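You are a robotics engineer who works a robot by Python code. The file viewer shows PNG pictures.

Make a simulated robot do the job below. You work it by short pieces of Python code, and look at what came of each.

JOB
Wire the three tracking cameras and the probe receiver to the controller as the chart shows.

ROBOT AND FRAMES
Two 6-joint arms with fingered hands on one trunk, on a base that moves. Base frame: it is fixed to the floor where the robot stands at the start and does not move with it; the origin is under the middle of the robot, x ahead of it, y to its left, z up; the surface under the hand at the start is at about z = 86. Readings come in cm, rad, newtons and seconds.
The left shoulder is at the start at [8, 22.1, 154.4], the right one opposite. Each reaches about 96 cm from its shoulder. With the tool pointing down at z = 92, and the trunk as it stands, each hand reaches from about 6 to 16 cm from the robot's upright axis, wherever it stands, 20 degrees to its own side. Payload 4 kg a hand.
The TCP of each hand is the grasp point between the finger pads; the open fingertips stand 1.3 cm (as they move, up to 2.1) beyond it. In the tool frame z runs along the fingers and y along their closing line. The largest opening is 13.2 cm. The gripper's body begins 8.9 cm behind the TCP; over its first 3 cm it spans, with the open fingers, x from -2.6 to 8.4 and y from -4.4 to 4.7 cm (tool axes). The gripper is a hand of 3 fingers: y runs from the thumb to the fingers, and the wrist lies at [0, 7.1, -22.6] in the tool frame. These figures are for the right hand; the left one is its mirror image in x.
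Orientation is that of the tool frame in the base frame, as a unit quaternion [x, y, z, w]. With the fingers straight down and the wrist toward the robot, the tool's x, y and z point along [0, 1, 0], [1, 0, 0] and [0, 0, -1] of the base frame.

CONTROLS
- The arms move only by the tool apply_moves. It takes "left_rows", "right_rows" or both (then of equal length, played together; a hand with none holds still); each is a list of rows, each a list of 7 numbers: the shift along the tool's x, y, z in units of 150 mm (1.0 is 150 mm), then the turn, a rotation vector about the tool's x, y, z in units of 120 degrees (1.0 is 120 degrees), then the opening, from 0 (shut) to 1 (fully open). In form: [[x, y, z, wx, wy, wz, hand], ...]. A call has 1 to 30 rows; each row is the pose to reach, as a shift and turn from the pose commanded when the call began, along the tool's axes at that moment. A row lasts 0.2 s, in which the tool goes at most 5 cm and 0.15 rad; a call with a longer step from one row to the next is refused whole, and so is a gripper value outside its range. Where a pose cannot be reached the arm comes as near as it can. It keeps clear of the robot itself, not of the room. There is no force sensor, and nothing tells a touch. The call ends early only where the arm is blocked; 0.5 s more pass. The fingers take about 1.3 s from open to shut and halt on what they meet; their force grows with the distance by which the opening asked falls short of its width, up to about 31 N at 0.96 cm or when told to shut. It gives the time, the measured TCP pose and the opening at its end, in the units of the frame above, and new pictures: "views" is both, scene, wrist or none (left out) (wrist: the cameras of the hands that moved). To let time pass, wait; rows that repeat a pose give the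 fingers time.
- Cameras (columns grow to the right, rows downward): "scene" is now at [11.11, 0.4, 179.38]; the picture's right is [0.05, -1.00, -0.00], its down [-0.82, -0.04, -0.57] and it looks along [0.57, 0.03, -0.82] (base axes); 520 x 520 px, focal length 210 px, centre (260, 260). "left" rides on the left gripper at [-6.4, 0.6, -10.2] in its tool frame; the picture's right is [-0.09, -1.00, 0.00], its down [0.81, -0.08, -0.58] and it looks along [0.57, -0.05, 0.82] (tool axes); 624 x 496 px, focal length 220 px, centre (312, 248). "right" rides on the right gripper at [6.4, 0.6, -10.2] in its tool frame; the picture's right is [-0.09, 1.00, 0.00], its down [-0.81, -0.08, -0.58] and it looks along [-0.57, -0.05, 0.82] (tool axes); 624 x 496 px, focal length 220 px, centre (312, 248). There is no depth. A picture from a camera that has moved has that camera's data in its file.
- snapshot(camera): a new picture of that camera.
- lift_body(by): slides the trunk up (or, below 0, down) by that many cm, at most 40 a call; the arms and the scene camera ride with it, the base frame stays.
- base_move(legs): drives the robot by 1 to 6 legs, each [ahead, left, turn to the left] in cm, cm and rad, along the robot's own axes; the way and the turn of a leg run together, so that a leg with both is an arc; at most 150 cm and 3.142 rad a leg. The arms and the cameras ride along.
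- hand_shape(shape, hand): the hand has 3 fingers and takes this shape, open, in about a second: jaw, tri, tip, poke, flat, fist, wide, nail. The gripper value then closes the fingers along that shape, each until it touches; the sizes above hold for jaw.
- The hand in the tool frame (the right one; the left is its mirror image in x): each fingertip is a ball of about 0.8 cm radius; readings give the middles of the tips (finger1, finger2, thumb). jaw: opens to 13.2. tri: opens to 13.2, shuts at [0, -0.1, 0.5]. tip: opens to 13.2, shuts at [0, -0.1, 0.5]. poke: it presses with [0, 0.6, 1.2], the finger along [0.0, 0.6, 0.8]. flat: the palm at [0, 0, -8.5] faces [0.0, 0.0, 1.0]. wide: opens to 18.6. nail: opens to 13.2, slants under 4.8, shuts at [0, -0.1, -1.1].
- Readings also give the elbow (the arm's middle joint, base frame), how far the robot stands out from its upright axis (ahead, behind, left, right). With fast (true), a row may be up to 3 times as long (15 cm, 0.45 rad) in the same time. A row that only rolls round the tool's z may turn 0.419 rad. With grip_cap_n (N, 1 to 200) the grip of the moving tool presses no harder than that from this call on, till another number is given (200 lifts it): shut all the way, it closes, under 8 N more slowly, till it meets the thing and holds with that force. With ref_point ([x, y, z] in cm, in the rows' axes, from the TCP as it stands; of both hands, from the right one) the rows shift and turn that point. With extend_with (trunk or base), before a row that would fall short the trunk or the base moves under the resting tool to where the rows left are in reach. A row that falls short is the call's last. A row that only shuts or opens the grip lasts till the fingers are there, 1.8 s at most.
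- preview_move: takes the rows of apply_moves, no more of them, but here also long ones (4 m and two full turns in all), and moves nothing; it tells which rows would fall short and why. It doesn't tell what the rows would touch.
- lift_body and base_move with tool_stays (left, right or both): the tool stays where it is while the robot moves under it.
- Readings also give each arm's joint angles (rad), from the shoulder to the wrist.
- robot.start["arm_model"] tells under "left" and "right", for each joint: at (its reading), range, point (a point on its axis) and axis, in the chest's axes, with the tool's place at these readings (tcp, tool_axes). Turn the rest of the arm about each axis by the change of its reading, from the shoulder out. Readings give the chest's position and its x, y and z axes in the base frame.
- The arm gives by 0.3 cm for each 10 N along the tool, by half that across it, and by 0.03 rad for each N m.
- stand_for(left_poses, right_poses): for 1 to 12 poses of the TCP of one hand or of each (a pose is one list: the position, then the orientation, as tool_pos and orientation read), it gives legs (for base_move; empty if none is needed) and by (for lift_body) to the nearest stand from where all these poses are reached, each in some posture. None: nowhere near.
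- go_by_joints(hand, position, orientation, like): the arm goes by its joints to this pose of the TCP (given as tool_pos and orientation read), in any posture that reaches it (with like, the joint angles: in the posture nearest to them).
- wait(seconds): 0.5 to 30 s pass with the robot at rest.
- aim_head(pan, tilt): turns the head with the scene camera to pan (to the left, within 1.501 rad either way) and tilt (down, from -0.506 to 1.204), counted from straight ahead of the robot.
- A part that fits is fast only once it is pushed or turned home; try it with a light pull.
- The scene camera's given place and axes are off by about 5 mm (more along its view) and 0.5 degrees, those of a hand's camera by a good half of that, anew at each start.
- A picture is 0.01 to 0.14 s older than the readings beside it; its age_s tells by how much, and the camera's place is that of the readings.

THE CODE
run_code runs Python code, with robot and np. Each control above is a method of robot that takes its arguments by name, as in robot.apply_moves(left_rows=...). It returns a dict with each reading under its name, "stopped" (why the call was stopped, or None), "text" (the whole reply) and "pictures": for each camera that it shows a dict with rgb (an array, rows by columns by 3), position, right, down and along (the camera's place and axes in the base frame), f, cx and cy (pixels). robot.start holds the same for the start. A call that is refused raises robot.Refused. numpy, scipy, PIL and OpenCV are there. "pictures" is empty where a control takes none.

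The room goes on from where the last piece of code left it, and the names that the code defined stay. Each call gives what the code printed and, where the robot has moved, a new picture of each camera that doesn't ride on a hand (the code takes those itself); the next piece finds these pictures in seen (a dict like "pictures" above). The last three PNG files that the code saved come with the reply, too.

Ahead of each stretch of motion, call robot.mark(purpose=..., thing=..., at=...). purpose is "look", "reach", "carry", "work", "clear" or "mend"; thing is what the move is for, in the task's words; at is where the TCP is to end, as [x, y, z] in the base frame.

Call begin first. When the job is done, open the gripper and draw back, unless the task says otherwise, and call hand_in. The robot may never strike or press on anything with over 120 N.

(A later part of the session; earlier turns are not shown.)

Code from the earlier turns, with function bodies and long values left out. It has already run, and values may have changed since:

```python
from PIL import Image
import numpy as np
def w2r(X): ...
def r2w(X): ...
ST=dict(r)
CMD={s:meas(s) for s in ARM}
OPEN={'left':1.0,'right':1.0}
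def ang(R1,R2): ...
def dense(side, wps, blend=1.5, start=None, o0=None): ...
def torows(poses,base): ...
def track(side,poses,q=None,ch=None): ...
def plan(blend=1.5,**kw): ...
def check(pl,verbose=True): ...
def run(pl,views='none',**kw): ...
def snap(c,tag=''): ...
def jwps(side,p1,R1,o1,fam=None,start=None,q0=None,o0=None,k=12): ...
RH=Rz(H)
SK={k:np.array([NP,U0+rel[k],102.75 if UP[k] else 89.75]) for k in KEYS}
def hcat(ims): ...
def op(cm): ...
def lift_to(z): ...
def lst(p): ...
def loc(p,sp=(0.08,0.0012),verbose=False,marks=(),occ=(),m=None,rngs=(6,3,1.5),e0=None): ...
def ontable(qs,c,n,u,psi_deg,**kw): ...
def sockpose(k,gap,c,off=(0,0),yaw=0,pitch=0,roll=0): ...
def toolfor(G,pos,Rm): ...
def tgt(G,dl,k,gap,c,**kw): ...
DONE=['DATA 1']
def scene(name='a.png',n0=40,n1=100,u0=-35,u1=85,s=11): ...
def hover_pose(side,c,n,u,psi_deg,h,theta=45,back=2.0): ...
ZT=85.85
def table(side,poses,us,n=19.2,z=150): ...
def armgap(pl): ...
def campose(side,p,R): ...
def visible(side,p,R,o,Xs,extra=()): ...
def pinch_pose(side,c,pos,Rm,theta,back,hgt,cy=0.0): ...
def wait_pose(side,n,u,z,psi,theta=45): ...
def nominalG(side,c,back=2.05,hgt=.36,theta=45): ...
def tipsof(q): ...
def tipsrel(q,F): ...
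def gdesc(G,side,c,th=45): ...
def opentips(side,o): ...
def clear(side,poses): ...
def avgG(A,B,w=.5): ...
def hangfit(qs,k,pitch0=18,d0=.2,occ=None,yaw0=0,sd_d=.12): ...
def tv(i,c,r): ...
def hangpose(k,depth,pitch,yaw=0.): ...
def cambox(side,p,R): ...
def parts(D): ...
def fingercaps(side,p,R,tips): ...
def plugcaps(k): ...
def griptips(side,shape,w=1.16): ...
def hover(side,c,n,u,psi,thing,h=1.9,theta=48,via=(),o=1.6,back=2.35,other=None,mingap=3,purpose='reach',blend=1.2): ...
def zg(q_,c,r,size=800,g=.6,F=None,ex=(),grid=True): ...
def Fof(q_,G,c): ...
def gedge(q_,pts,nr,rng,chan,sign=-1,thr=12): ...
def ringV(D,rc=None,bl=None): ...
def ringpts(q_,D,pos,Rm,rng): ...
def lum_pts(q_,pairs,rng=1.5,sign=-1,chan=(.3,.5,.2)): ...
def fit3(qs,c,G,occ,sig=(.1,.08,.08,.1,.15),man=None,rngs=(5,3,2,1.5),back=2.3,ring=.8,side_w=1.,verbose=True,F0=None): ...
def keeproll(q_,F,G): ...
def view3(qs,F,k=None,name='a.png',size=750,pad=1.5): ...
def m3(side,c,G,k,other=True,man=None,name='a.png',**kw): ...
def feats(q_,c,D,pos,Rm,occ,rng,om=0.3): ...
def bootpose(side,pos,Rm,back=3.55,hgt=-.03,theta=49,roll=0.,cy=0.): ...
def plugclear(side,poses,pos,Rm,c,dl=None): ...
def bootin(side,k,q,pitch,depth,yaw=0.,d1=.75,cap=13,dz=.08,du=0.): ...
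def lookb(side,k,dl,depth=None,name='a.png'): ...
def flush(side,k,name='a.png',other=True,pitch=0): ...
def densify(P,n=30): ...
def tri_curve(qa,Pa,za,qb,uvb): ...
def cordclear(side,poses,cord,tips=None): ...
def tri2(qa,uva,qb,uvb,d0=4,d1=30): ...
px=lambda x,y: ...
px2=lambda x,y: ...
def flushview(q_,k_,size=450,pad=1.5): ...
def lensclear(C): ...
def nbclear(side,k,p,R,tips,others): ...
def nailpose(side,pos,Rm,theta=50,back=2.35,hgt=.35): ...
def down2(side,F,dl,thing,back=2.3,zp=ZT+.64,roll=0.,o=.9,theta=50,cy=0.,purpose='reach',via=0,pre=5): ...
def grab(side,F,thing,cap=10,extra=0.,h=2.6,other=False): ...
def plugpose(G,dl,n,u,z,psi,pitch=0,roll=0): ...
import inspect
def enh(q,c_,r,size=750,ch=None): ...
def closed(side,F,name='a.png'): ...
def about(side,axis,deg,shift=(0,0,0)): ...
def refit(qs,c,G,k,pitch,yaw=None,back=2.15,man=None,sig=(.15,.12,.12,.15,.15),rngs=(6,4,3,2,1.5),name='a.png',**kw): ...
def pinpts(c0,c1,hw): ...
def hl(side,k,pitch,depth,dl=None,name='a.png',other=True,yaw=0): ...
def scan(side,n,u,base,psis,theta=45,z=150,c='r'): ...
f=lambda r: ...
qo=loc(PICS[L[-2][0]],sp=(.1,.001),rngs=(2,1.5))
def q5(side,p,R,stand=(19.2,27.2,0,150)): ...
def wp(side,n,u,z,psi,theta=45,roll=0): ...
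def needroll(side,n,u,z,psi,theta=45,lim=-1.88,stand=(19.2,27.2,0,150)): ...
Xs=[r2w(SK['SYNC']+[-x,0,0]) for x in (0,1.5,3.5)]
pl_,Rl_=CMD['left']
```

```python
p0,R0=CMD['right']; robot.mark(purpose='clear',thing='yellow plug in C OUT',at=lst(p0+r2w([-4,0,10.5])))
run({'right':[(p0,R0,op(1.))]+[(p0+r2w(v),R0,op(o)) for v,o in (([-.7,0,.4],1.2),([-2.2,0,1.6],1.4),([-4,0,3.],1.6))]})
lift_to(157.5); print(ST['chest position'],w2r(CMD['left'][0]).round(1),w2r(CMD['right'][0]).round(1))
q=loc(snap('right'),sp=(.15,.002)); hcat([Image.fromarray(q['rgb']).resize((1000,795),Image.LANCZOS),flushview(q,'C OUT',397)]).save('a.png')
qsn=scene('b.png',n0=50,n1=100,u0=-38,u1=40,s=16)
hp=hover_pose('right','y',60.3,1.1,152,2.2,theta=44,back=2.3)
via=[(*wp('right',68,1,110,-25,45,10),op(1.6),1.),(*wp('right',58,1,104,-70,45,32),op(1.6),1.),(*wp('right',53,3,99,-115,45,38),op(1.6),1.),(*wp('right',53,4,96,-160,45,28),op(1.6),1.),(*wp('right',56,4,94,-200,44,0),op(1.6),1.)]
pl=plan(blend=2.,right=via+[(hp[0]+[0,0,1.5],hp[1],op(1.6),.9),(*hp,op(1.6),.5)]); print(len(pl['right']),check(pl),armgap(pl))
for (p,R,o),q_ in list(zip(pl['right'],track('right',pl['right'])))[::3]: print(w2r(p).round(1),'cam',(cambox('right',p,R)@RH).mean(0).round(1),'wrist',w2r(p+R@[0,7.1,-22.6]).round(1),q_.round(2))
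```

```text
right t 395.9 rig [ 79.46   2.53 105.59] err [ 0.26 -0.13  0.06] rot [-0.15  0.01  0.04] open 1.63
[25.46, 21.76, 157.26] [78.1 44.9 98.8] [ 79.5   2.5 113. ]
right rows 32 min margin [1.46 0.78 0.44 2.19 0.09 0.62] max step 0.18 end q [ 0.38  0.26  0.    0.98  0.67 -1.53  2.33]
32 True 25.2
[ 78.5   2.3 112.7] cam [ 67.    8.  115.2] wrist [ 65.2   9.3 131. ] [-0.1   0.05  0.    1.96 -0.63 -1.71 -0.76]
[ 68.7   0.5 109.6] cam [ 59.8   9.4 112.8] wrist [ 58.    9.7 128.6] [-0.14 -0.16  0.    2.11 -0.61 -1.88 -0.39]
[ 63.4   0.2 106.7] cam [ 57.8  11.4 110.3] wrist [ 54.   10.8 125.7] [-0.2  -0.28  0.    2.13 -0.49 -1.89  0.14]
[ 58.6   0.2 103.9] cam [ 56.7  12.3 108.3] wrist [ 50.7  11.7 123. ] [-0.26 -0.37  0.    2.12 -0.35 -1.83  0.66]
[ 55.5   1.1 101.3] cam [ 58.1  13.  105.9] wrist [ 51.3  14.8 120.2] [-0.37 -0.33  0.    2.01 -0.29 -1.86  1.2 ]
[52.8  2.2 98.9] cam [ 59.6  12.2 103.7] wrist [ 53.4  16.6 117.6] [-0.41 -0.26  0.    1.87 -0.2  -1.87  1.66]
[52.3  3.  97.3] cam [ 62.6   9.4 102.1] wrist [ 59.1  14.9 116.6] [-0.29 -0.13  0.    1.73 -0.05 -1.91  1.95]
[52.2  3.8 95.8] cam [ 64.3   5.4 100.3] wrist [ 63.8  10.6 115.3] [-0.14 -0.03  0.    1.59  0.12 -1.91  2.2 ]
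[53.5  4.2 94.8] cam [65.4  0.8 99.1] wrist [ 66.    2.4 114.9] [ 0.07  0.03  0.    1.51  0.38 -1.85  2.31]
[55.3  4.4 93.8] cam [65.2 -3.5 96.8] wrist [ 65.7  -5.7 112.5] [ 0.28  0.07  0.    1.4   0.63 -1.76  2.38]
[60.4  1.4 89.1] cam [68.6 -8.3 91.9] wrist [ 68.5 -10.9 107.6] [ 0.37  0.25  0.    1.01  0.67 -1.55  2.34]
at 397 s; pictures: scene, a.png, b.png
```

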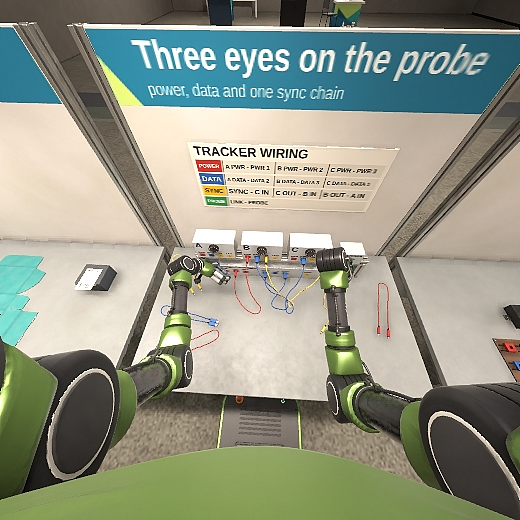

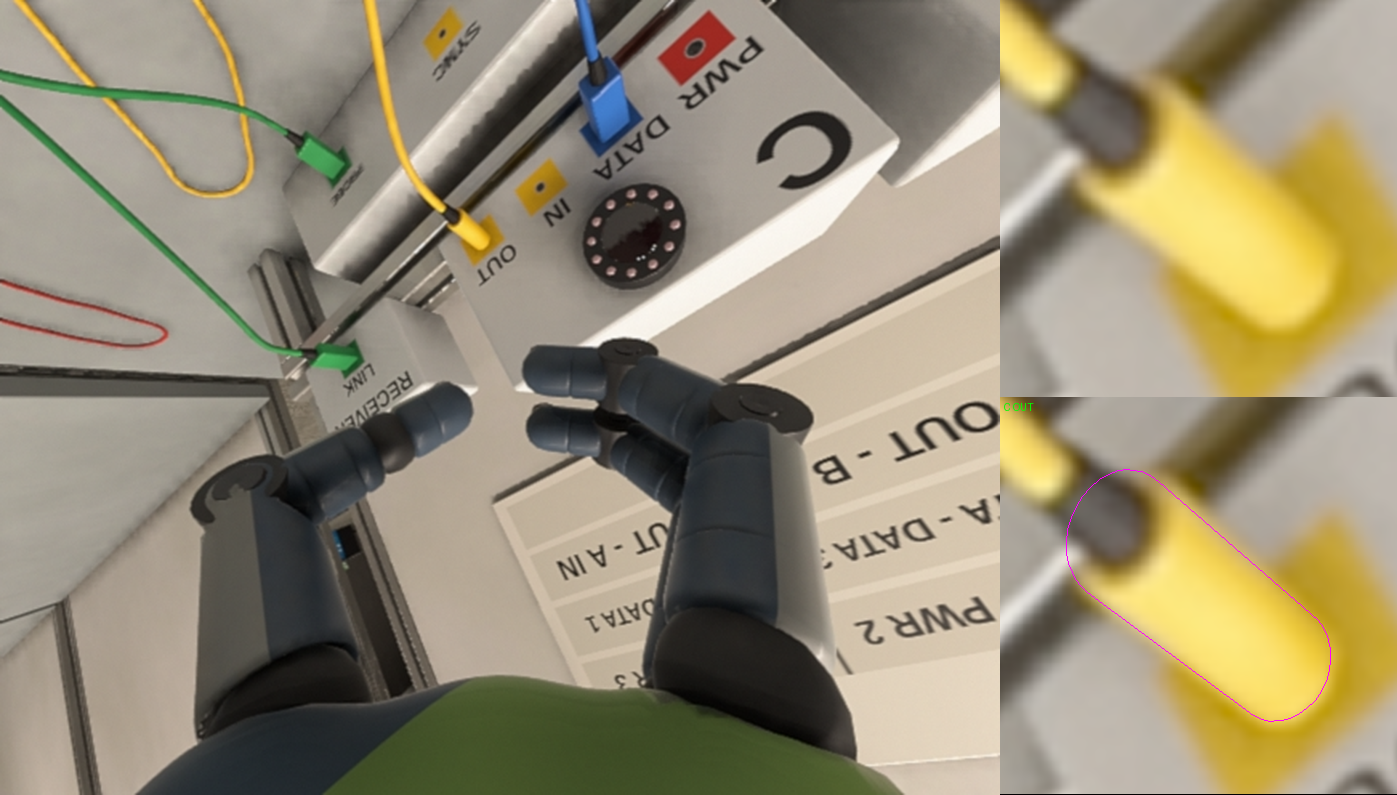

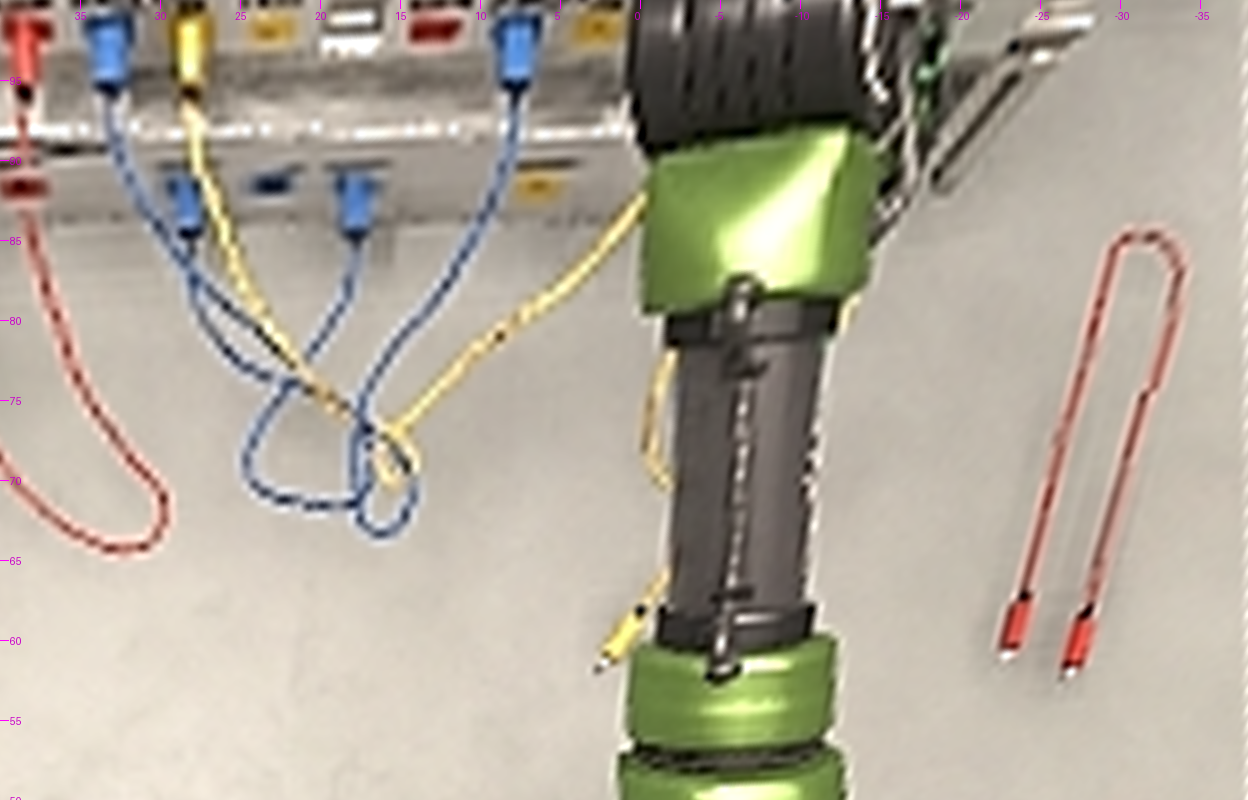

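```python
s_=624/1000
Lk=tri_curve(qo,[(90,-17.3),(86,-15.3),(82,-13.3),(78,-11.5),(74,-10.3),(72,-9.8)],86.3,q,np.array([(310,355),(260,345),(200,285),(130,213),(60,150),(0,97),(-100,10)])*s_)
Pr=tri_curve(qo,[(84,-5.2),(82,-5.5),(78,-8.7),(75,-10.2),(72,-10)],86.3,q,np.array([(300,140),(245,112),(170,97),(100,92),(0,75),(-100,50)])*s_)
print(Lk.round(1)); print(Pr.round(1))
```

```text
[[ 79.3  -9.2 101.9   0.1]
 [ 77.4  -8.6  99.8   0.6]
 [ 75.5  -8.1  97.3   0.6]
 [ 73.1  -7.4  95.3   0.4]
 [ 71.1  -7.8  92.    0.3]
 [ 70.1  -8.1  90.2   0.4]]
[[ 81.8  -3.9  89.8   0. ]
 [ 81.3  -5.1  87.4   0.7]
 [ 71.1  -3.3  99.    0.6]
 [ 72.2  -7.8  91.8   0.3]
 [ 72.1 -10.1  86.   18.8]]
at 397 s; pictures: none, as the robot has not moved
```

```python
thing='plug of the yellow cord (SYNC–C IN)'
F,dlR,q=hover('right','y',60.3,1.1,152,thing,h=2.2,theta=44,back=2.3,via=via,blend=2.,other={'left':[(*wait_pose('left',77.5,45,99,-80,55),op(2.),.3)]})
```

```text
('max n', [80.6, 71.4, 66.3, 61.8, 58.8, 56.3, 57.2, 58.8, 61.5, 63.9, 68.8], 'min z', [25.78, 22.61, 19.26, 15.81, 12.91, 10.28, 9.1, 8.07, 7.82, 7.04, 2.43])
right rows 32 min margin [1.46 0.78 0.44 2.19 0.09 0.62] max step 0.18 end q [ 0.38  0.26  0.    0.98  0.67 -1.53  2.33]
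left rows 32 min margin [1.64 1.27 1.17 2.23 1.01 0.28] max step 0.01 end q [ 0.23  0.12  0.    1.4   0.63 -0.92 -2.61]
arm gap 25.4
right hand would fall short: row 26, 27, 28, 29, 30 (row 26: joint 5 at its end (1 is at the shoulder); short by 0.4 cm and 5.288 rad; another posture of the arm reaches the last pose; with extend_with the robot looks for a place from which the rows are in reach)
left fingertips at the last pose, as now bent (base frame): [[84.4, 24.7, 99.5], [85.4, 23.4, 101.3], [88.2, 25.0, 99.1]]
right fingertips at the last pose, as now bent (base frame): [[57.4, -14.6, 91.2], [57.0, -12.8, 92.7], [60.1, -12.4, 91.0]]
at 397 s; pictures: scene
```

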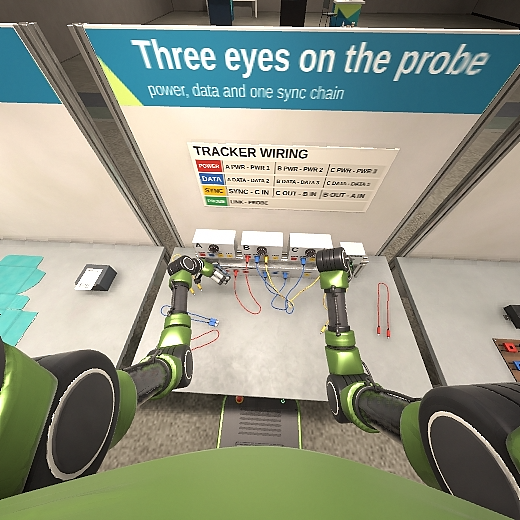

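```python
def go(pl,mingap=3):
    if not check(pl): return None
    g=armgap(pl); print('arm gap',g)
    if g<mingap: return None
    n=30
    for s in pl:
        for i,r_ in enumerate(pl[s][:30]):
            if ang(CMD[s][1],r_[1])>2.95: n=min(n,i); break
    t=robot.preview_move(**{s+'_rows':torows(pl[s][:n],CMD[s]) for s in pl})['text']
    if 'short' in t: print(t); return None
    return run(pl)
F,dlR,q=hover('right','y',60.3,1.1,152,thing,h=2.2,theta=44,back=2.3,via=via,blend=2.,other={'left':[(*wait_pose('left',77.5,45,99,-80,55),op(2.),.3)]})
```

```text
('max n', [80.6, 71.4, 66.3, 61.8, 58.8, 56.3, 57.2, 58.8, 61.5, 63.9, 68.8], 'min z', [25.78, 22.61, 19.26, 15.81, 12.91, 10.28, 9.1, 8.07, 7.82, 7.04, 2.43])
right rows 32 min margin [1.46 0.78 0.44 2.19 0.09 0.62] max step 0.18 end q [ 0.38  0.26  0.    0.98  0.67 -1.53  2.33]
left rows 32 min margin [1.64 1.27 1.17 2.23 1.01 0.28] max step 0.01 end q [ 0.23  0.12  0.    1.4   0.63 -0.92 -2.61]
arm gap 25.4
right t 404.9 rig [60.4   1.47 88.72] err [-0.02  0.06  0.11] rot [ 0.41 -0.14 -0.13] open 1.63
left t 404.9 rig [77.95 44.06 99.15] err [-0.01 -0.09  0.15] rot [ 0.23  0.15 -0.14] open 1.96
loc right 304 0 pts 0 e [0. 0. 0.] [0. 0. 0.] sd [0.15 0.15 0.15] bias 0.0 rms 0.0
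true-cmd [ 0.2  -0.08 -0.06]
y mid [60.62  0.89 86.37] ypr [144.   -0.5  -0. ] sd [0.02 0.02 0.01] [0.2 0.2 0.1] n [124] rms 0.29 bias [-0.1 -0.2] bw 0.75
[[-2.14, 1.61, 2.53], [-0.58, 0.65, 4.02], [-2.25, -1.92, 2.26]]
at 405 s; pictures: scene, a.png
```

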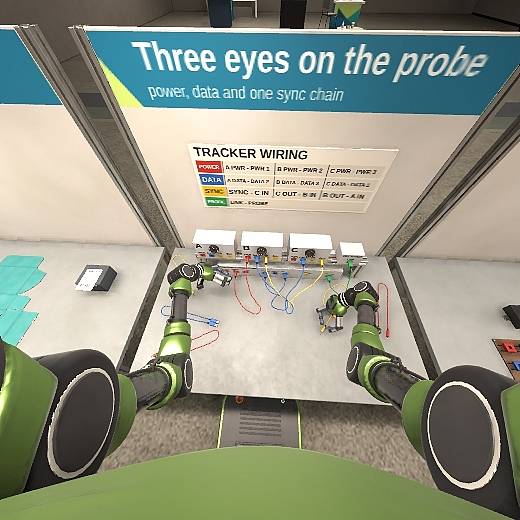

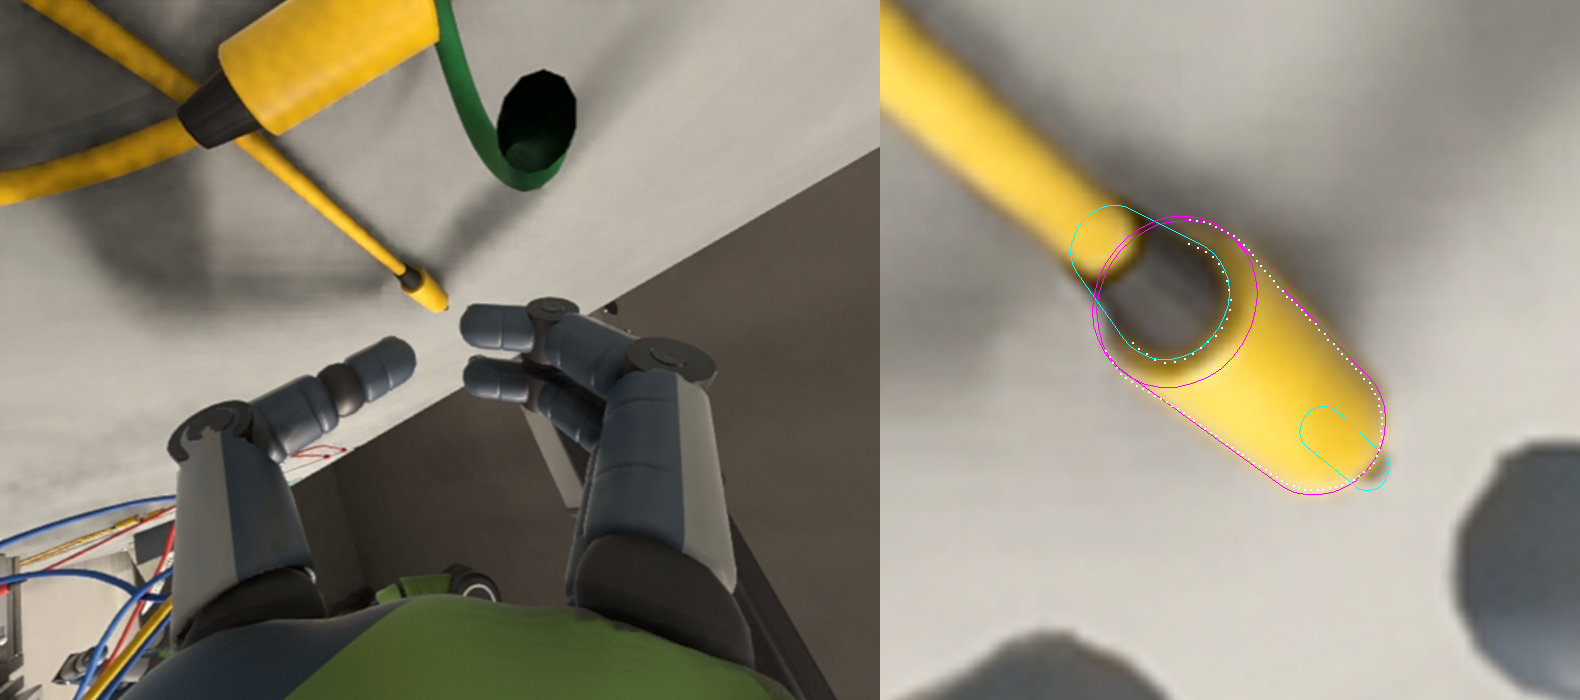

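```python
q,F1=down2('right',F,dlR,thing,back=2.35,zp=ZT+.7,o=.9,theta=44,pre=-6,roll=-5,cy=.05)
```

```text
right t 406.5 rig [60.65  1.38 86.56] err [0.09 0.2  0.17] rot [ 0.05 -0.18 -0.09] open 0.85
y mid [60.36  1.02 86.38] ypr [146.1  -0.3   0. ] sd [0.04 0.04 0.01] [0.4 0.2 0.1] n [82] rms 0.33 bias [-0.1   0.31] bw 0.75
tips [[1.22, 1.22, -1.14], [-1.16, 1.2, -1.11], [0.01, -1.11, -1.26]] rel plug [[-2.68, 1.23, 0.51], [-1.12, 0.03, 1.85], [-2.66, -1.43, 0.29]] true-cmd [0.25 0.03 0.1 ] was [ 0.2  -0.08 -0.06]
at 407 s; pictures: scene, a.png
```

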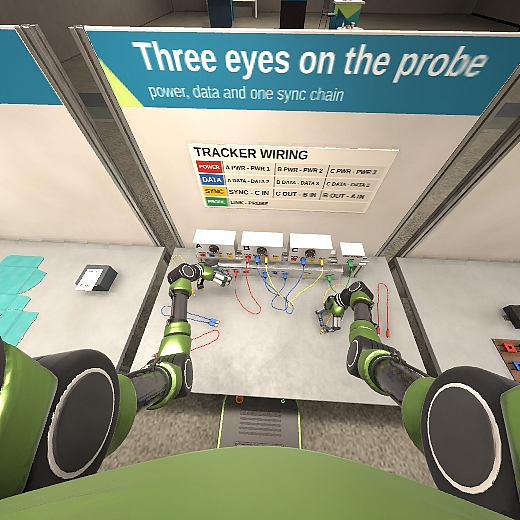

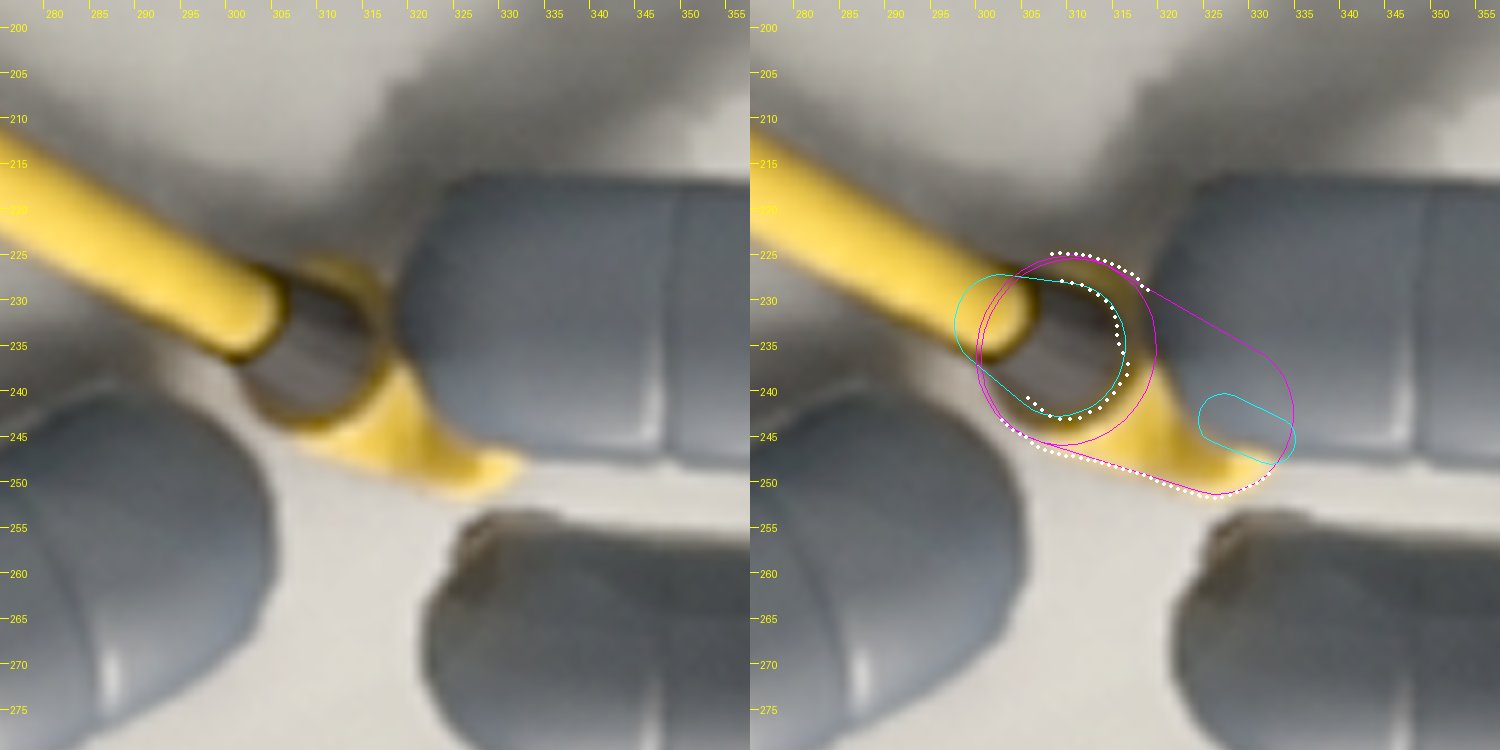

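```python
p0,R0=CMD['right']; fw,lf=F1['R'][:,0],F1['R'][:,1]; p1=p0+fw*.36+lf*.1
run({'right':[(p0+fw*.12+lf*.1+[0,0,.15],R0,OPEN['right']),(p1+[0,0,.1],R0,OPEN['right']),(p1+[0,0,-.2],R0,OPEN['right']),(p1+[0,0,-.22],R0,0.)]},grip_cap_n=5)
qc,Fc,G=closed('right',F1)
```

```text
right t 408.4 rig [60.43  1.59 86.48] err [0.22 0.29 0.32] rot [-0.18 -0.23  0.06] open 0.38
y mid [60.31  1.07 86.4 ] ypr [141.8  -0.7  -0. ] sd [0.05 0.05 0.02] [0.4 0.4 0.1] n [53] rms 0.35 bias [-0.1   0.05] bw 0.73
closed [[1.2, 1.13, -1.12], [-1.2, 0.66, -1.18], [0.08, -0.88, -1.32]] [[-2.51, 1.19, 0.37], [-1.03, -0.32, 1.61], [-2.33, -1.15, 0.27]] [ 2.35 -0.24 -0.16] yaw,pitch,roll [-8.4  1.3 -5.1] true-cmd [0.27 0.01 0.24]
at 408 s; pictures: scene, a.png
```

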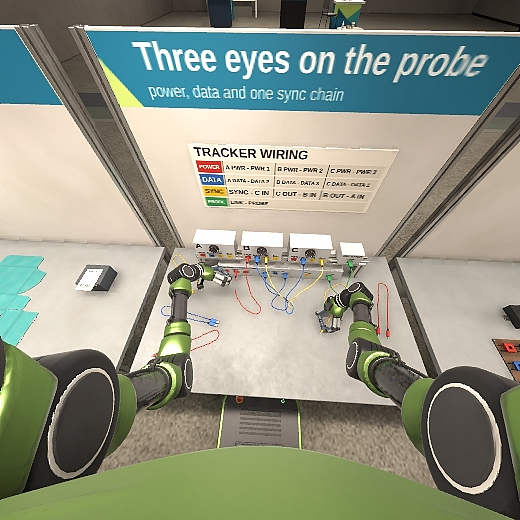

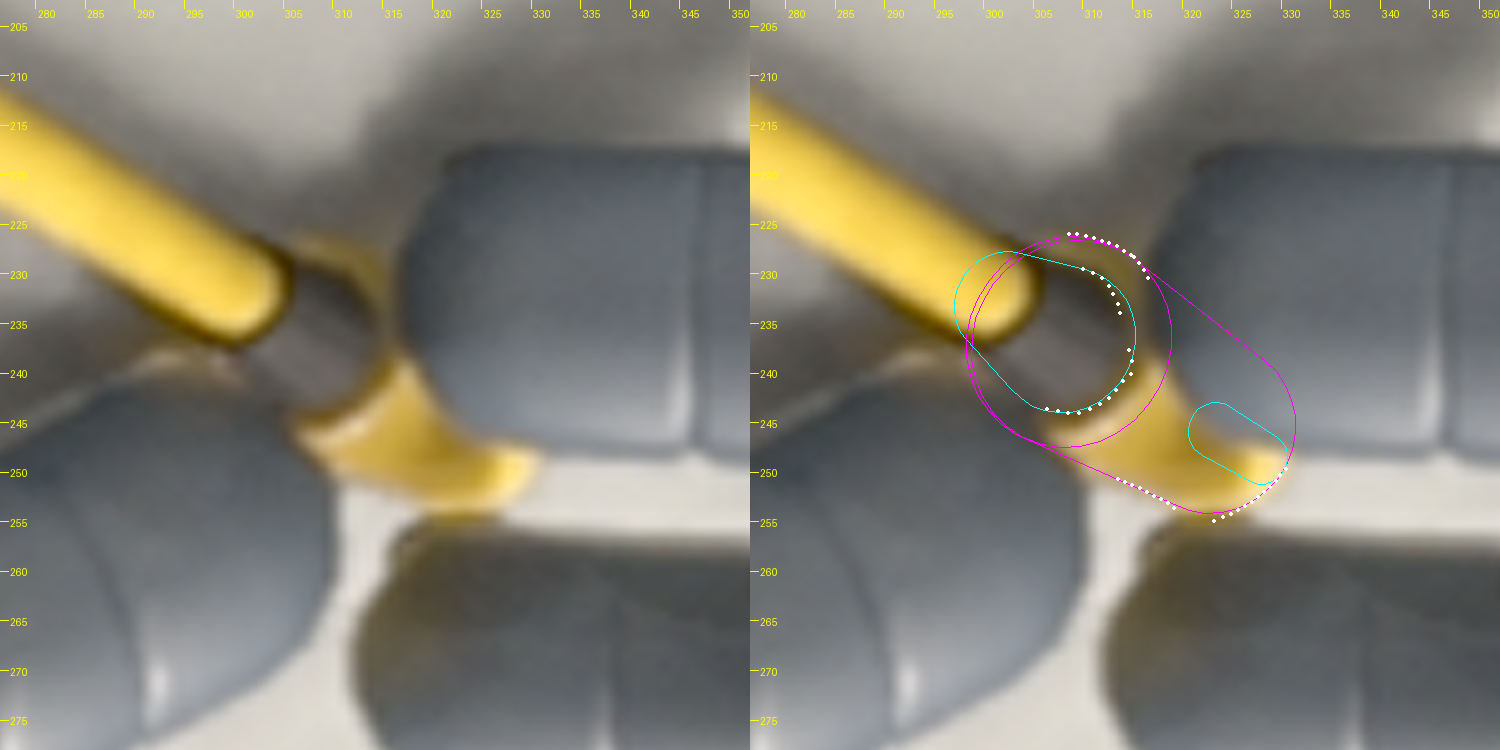

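```python
k='SYNC'; p1,R0=CMD['right']; robot.mark(purpose='carry',thing=thing+' to SYNC',at=lst(r2w(SK[k]+[-4,0,0])))
run({'right':[(p1+[0,0,z]+fw*x,R0,0.) for z,x in ((0,0),(.2,0),(.45,0),(.8,.1),(1.4,.4),(2.,1.))]},grip_cap_n=10)
F,GR,dlR,qs=m3('right','y',G,None,other=False,sig=(.15,.12,.12,.15,.1),rngs=(8,5,3,2,1.5))
d0=(r2w([.2,-.05,0.]),dlR[1])
W=[(51,7.5,90.5,160,0,6),(46.5,8,92,205,0,24),(46,6,93,255,0,28),(50,4.5,93,305,0,22),(58,5.5,92,345,0,18),(68,7.2,90.3,360,0,18)]
w=[(*plugpose(GR,d0,*x),0.,.6) for x in W]
pl=plan(blend=3.,right=w); print(check(pl),len(pl['right']),clear('right',pl['right'][::4]))
a_=toolfor(GR,*sockpose(k,-.35,'y',roll=np.radians(18))); print(nbclear('right',k,*a_,ST['right_fingertips'],DONE),clear('right',[(*a_,op(1.2))]),(cambox('right',*a_)@RH).round(1),w2r(a_[0]+a_[1]@[0,7.1,-22.6]).round(1))
```

```text
right t 410.1 rig [59.64  1.91 88.04] err [ 0.26  0.05 -0.12] rot [-0.04 -0.18  0.02] open 0.11
pivot shift [ 0.08  0.01 -0.24] yaw,pitch [138.5   2.5] tip sd [0.055 0.066 0.029] n [60] rms 0.33
front face from pinch [ 2.27 -0.43 -0.26] yaw,pitch,roll [-11.4   4.8  -5. ] tips rel [[-2.5, 1.12, 0.52], [-0.89, -0.19, 1.63], [-2.02, -1.12, 0.38]]
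true-cmd [0.19 0.04 0.01] tips [[1.21, 0.99, -1.07], [-1.11, 0.6, -1.09], [0.01, -0.91, -1.13]]
right rows 53 min margin [1.04 0.51 0.63 2.27 0.22 0.58] max step 0.16 end q [ 0.07 -0.27  0.    1.65 -0.18 -1.01 -0.94]
True 53 ('max n', [67.8, 62.9, 58.9, 55.8, 53.3, 51.0, 49.8, 49.2, 49.9, 50.5, 52.7, 56.2, 61.9, 67.9], 'min z', [1.72, 3.4, 4.38, 4.64, 4.65, 4.87, 5.09, 5.28, 5.45, 5.68, 5.6, 5.31, 4.45, 3.41])
({}, 'panel', 0.91, 'lens', 9.2) ('max n', [85.7], 'min z', [2.47]) [[72.3  6.2 92.3]
 [73.2  9.4 95.2]
 [70.3  6.1 93.1]
 [71.3  9.3 95.9]] [ 71.2   3.4 109.4]
at 410 s; pictures: scene, a.png
```

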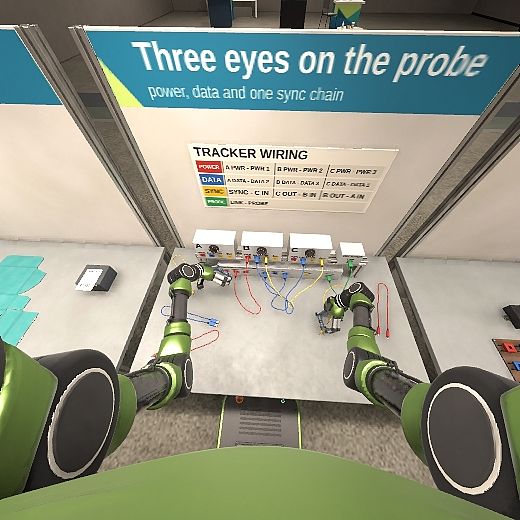

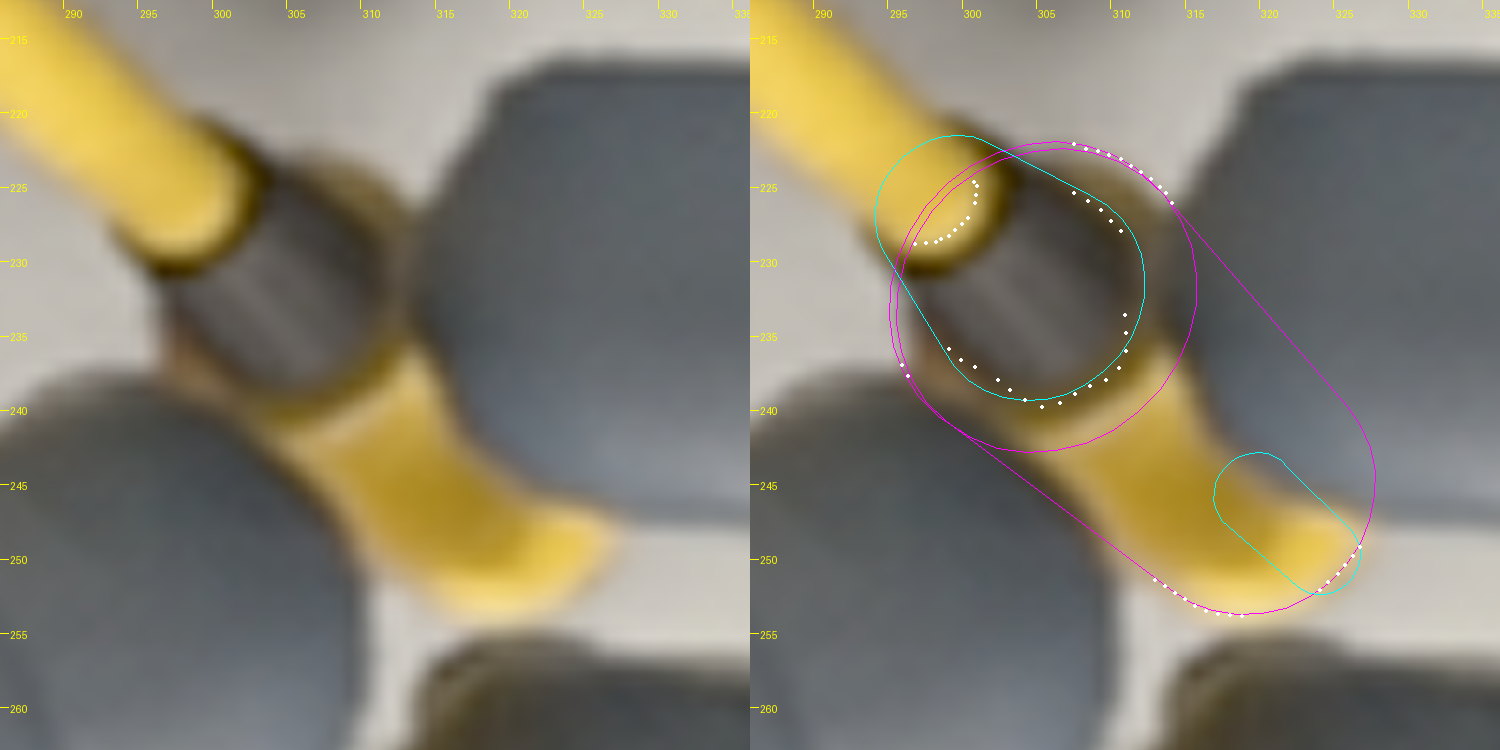

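```python
if go(pl):
    F,GR2,dlR,qs=m3('right','y',GR,None,other=False,sig=(.15,.12,.12,.15,.15),rngs=(8,5,3,2,1.5))
    Image.fromarray(qs[0]['rgb']).resize((1000,795),Image.LANCZOS).save('b.png')
```

```text
right rows 53 min margin [1.04 0.51 0.63 2.27 0.22 0.58] max step 0.16 end q [ 0.07 -0.27  0.    1.65 -0.18 -1.01 -0.94]
arm gap 18.5
right t 422.0 rig [66.5   7.22 90.43] err [0.04 0.2  0.  ] rot [ 0.26 -0.19 -0.26] open 0.01
pivot shift [ 0.01  0.1  -0.08] yaw,pitch [-4.9  4.8] tip sd [0.078 0.023 0.03 ] n [54] rms 0.31
front face from pinch [ 2.24 -0.46 -0.12] yaw,pitch,roll [-13.8  11.2  -4.6] tips rel [[-2.49, 0.77, 0.84], [-0.69, -0.81, 1.47], [-1.92, -1.21, 0.19]]
true-cmd [ 0.12  0.14 -0.02] tips [[1.23, 0.92, -1.0], [-1.2, 0.52, -1.16], [0.0, -0.8, -1.2]]
at 422 s; pictures: scene, a.png, b.png
```

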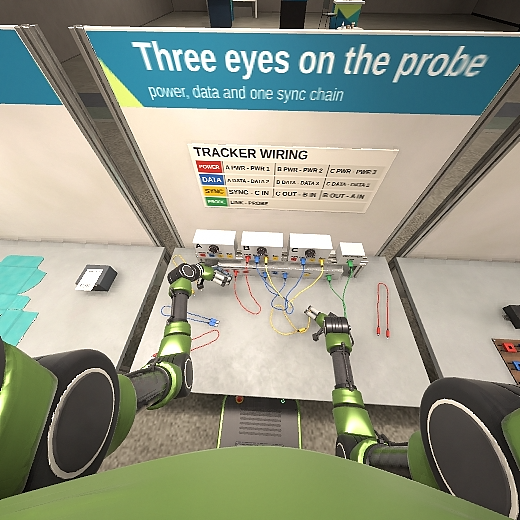

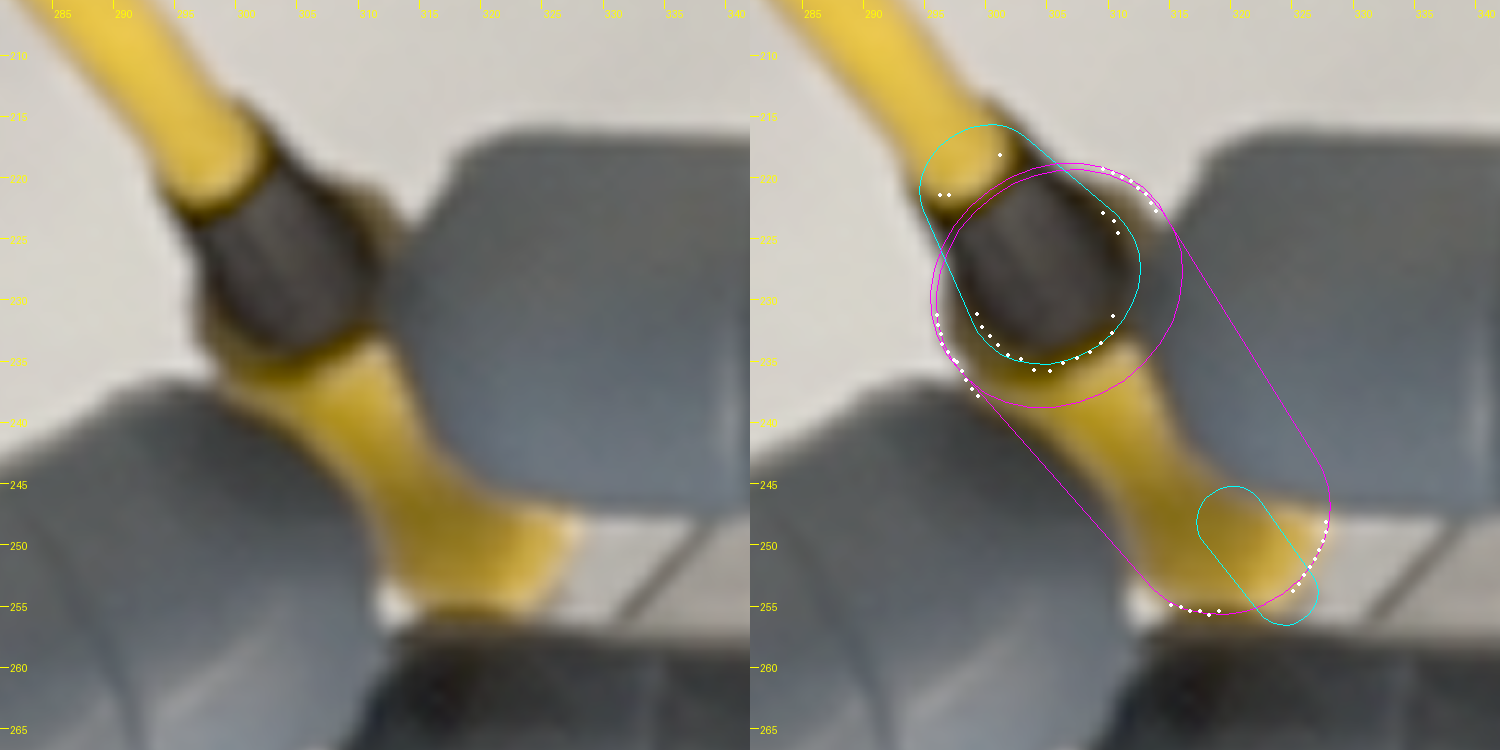

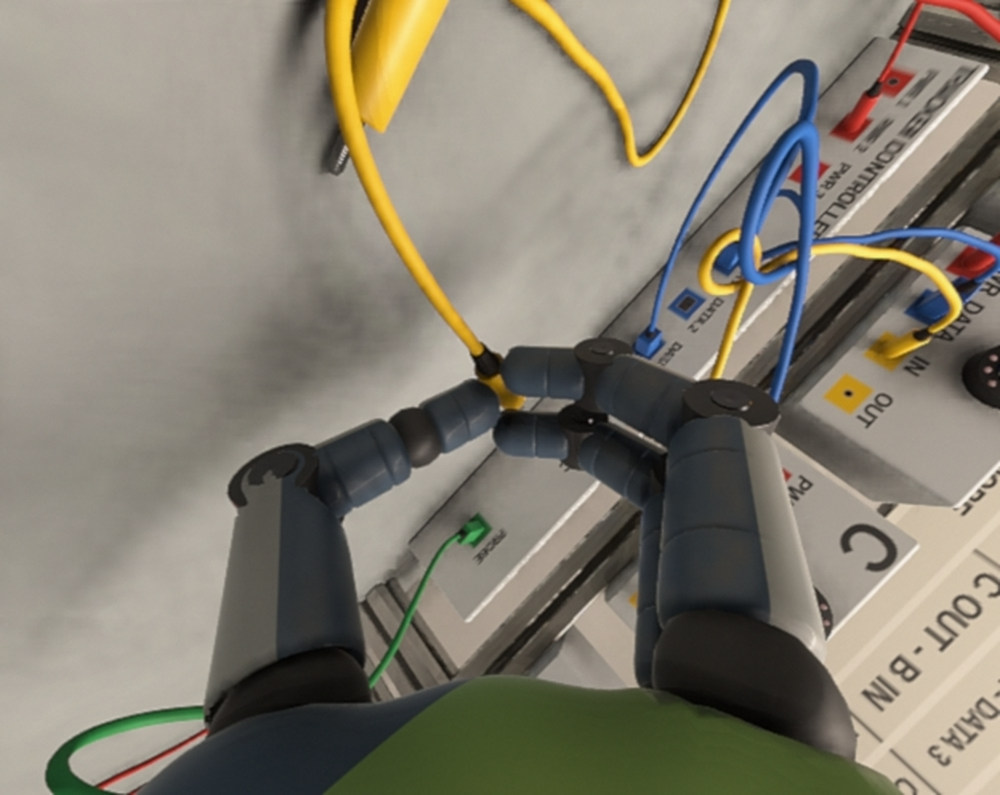

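```python
kw=dict(pitch=np.radians(6),yaw=np.radians(-1),roll=np.radians(18))
w=[(*tgt(GR2,dlR,k,3.,'y',off=(0,.1),**kw),0.,.5),(*tgt(GR2,dlR,k,.8,'y',**kw),0.,.22)]
pl=plan(blend=2.,right=w); robot.mark(purpose='carry',thing=thing+' to SYNC',at=lst(w[-1][0]))
if go(pl):
    F,GR3,dlR,qs=m3('right','y',GR2,k,sig=(.15,.1,.1,.1,.15),rngs=(8,5,3,2,1.5))
    hcat([Image.fromarray(q_['rgb']).resize((880,700),Image.LANCZOS) for q_ in qs]).save('b.png')
```

```text
right rows 12 min margin [1.8  0.89 0.93 2.69 0.99 2.  ] max step 0.07 end q [ 0.06  0.19  0.    1.12 -0.17 -0.92 -0.99]
arm gap 32.1
right t 424.8 rig [82.72  7.09 89.66] err [-0.09  0.21  0.04] rot [ 0.28 -0.25 -0.05] open 0.01
pivot shift [ 0.06 -0.03  0.09] yaw,pitch [-0.8  2.6] tip sd [0.121 0.095 0.041] n [15, 0] rms 0.15
tip-socket [-0.87 -0.09 -0.  ] ypr [-0.8  2.6  0. ] | if unmoved in hand [-0.95 -0.07  0.13]
front face from pinch [ 2.31 -0.52 -0.15] yaw,pitch,roll [-15.    7.9  -4.4] tips rel [[-2.84, 0.34, 0.49], [-0.85, -0.95, 1.39], [-1.96, -0.97, 0.45]]
true-cmd [-0.03  0.06  0.11] tips [[1.28, 0.37, -1.17], [-1.26, 0.32, -1.17], [-0.05, -0.44, -1.3]]
at 426 s; pictures: scene, a.png, b.png
```

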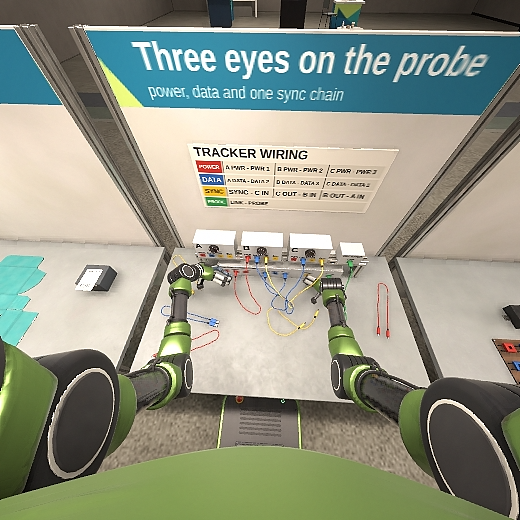

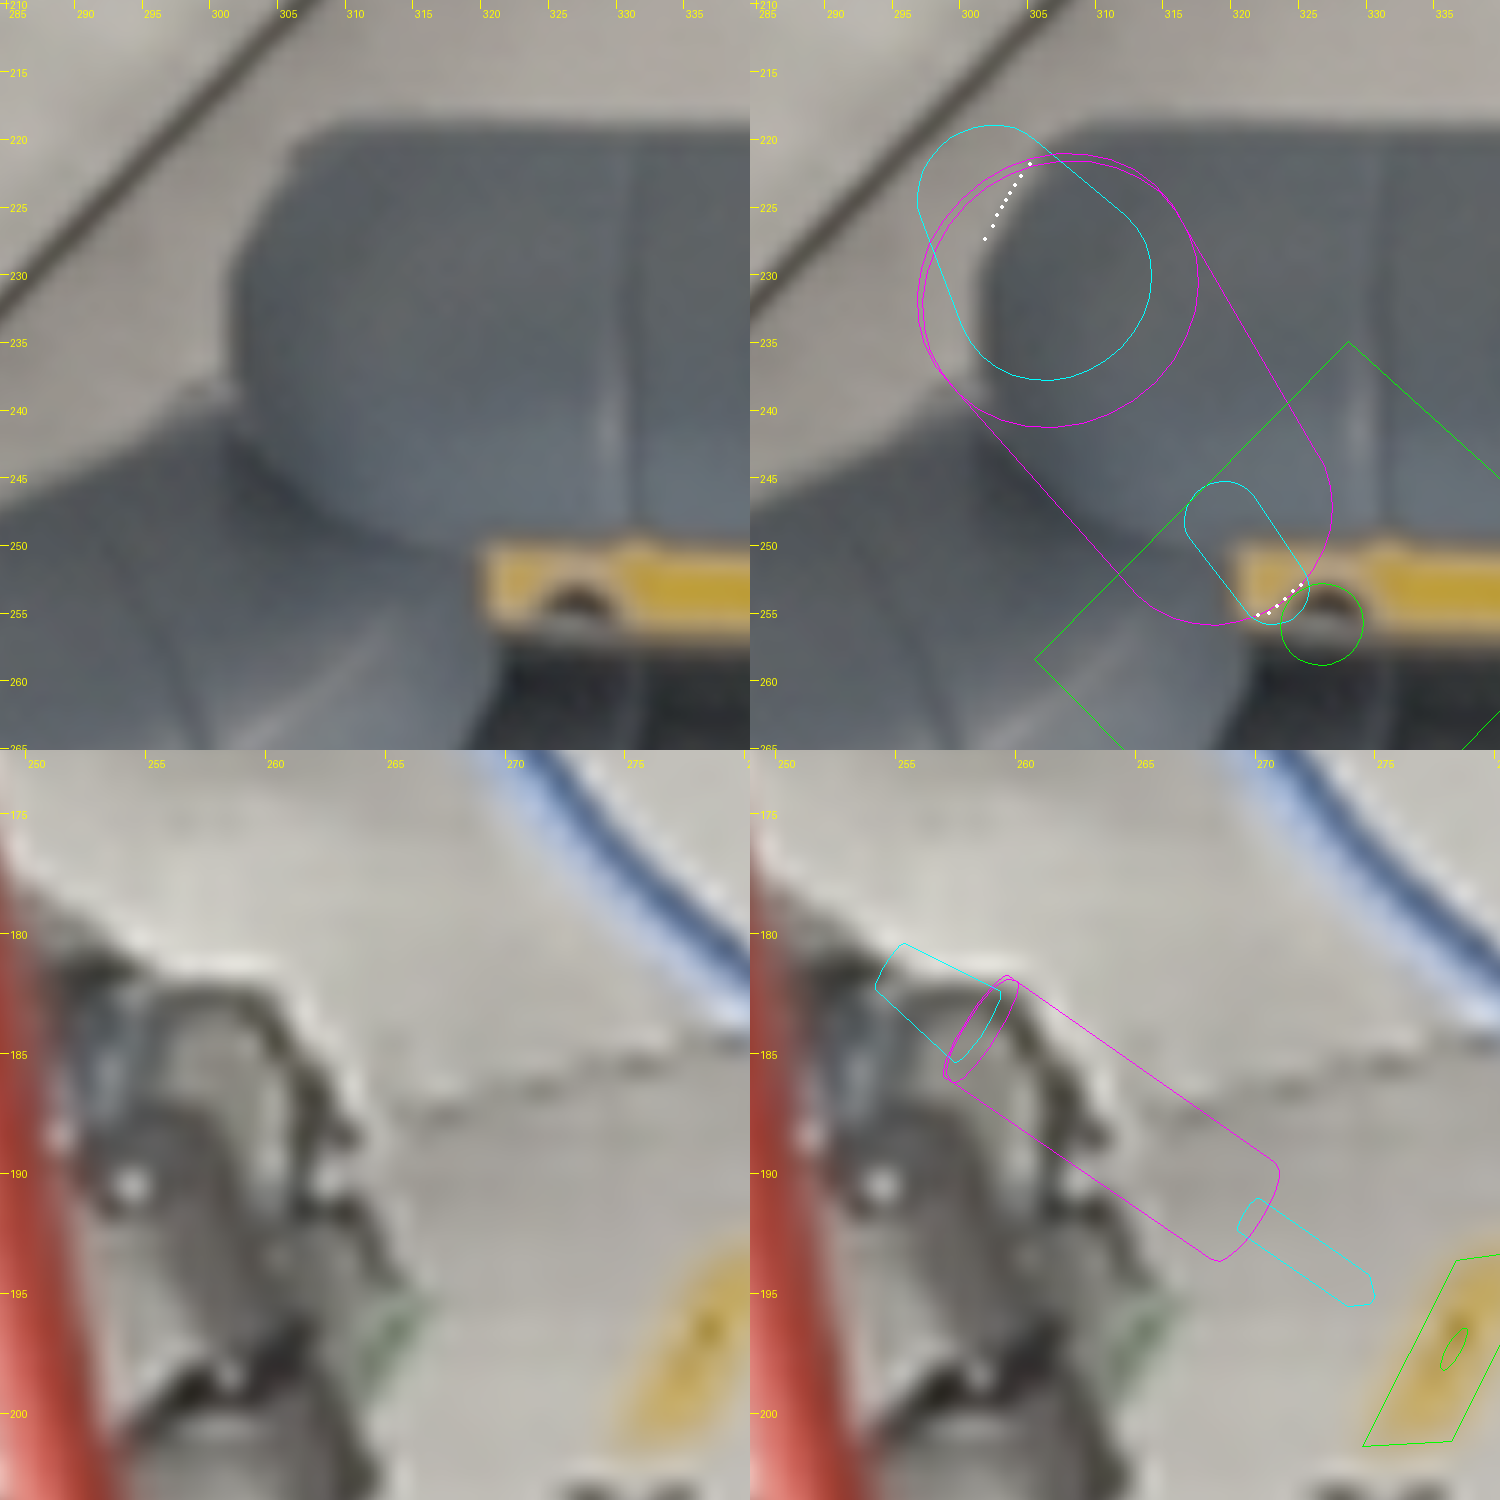

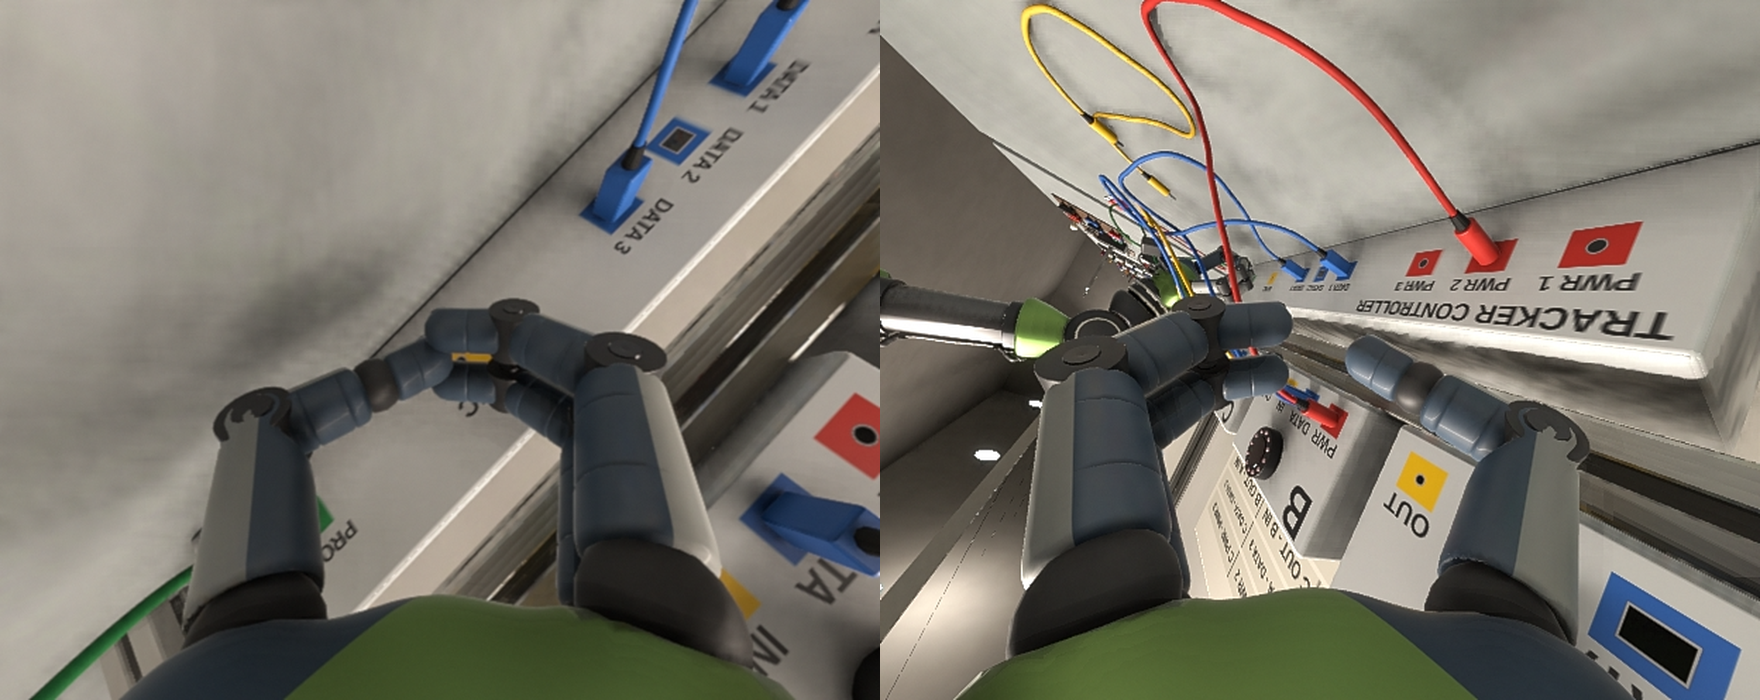

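```python
qsn=scene('a.png',n0=48,n1=80,u0=-10,u1=30,s=30)
q2=qs[1]; Fb=ontable([q2],'y',66,5,-15,rngs=(8,5,3,2,1.5)); 
hcat([zg(q2,(185,112),45,700,F=Fb)]).save('b.png')
```

```text
y mid [67.37  3.3  86.38] ypr [-28.1   0.   -0. ] sd [0.04 0.08 0.01] [4.  0.3 0.1] n [48] rms 0.13 bias [-0.35  0.  ] bw 0.74
at 428 s; pictures: a.png, b.png
```

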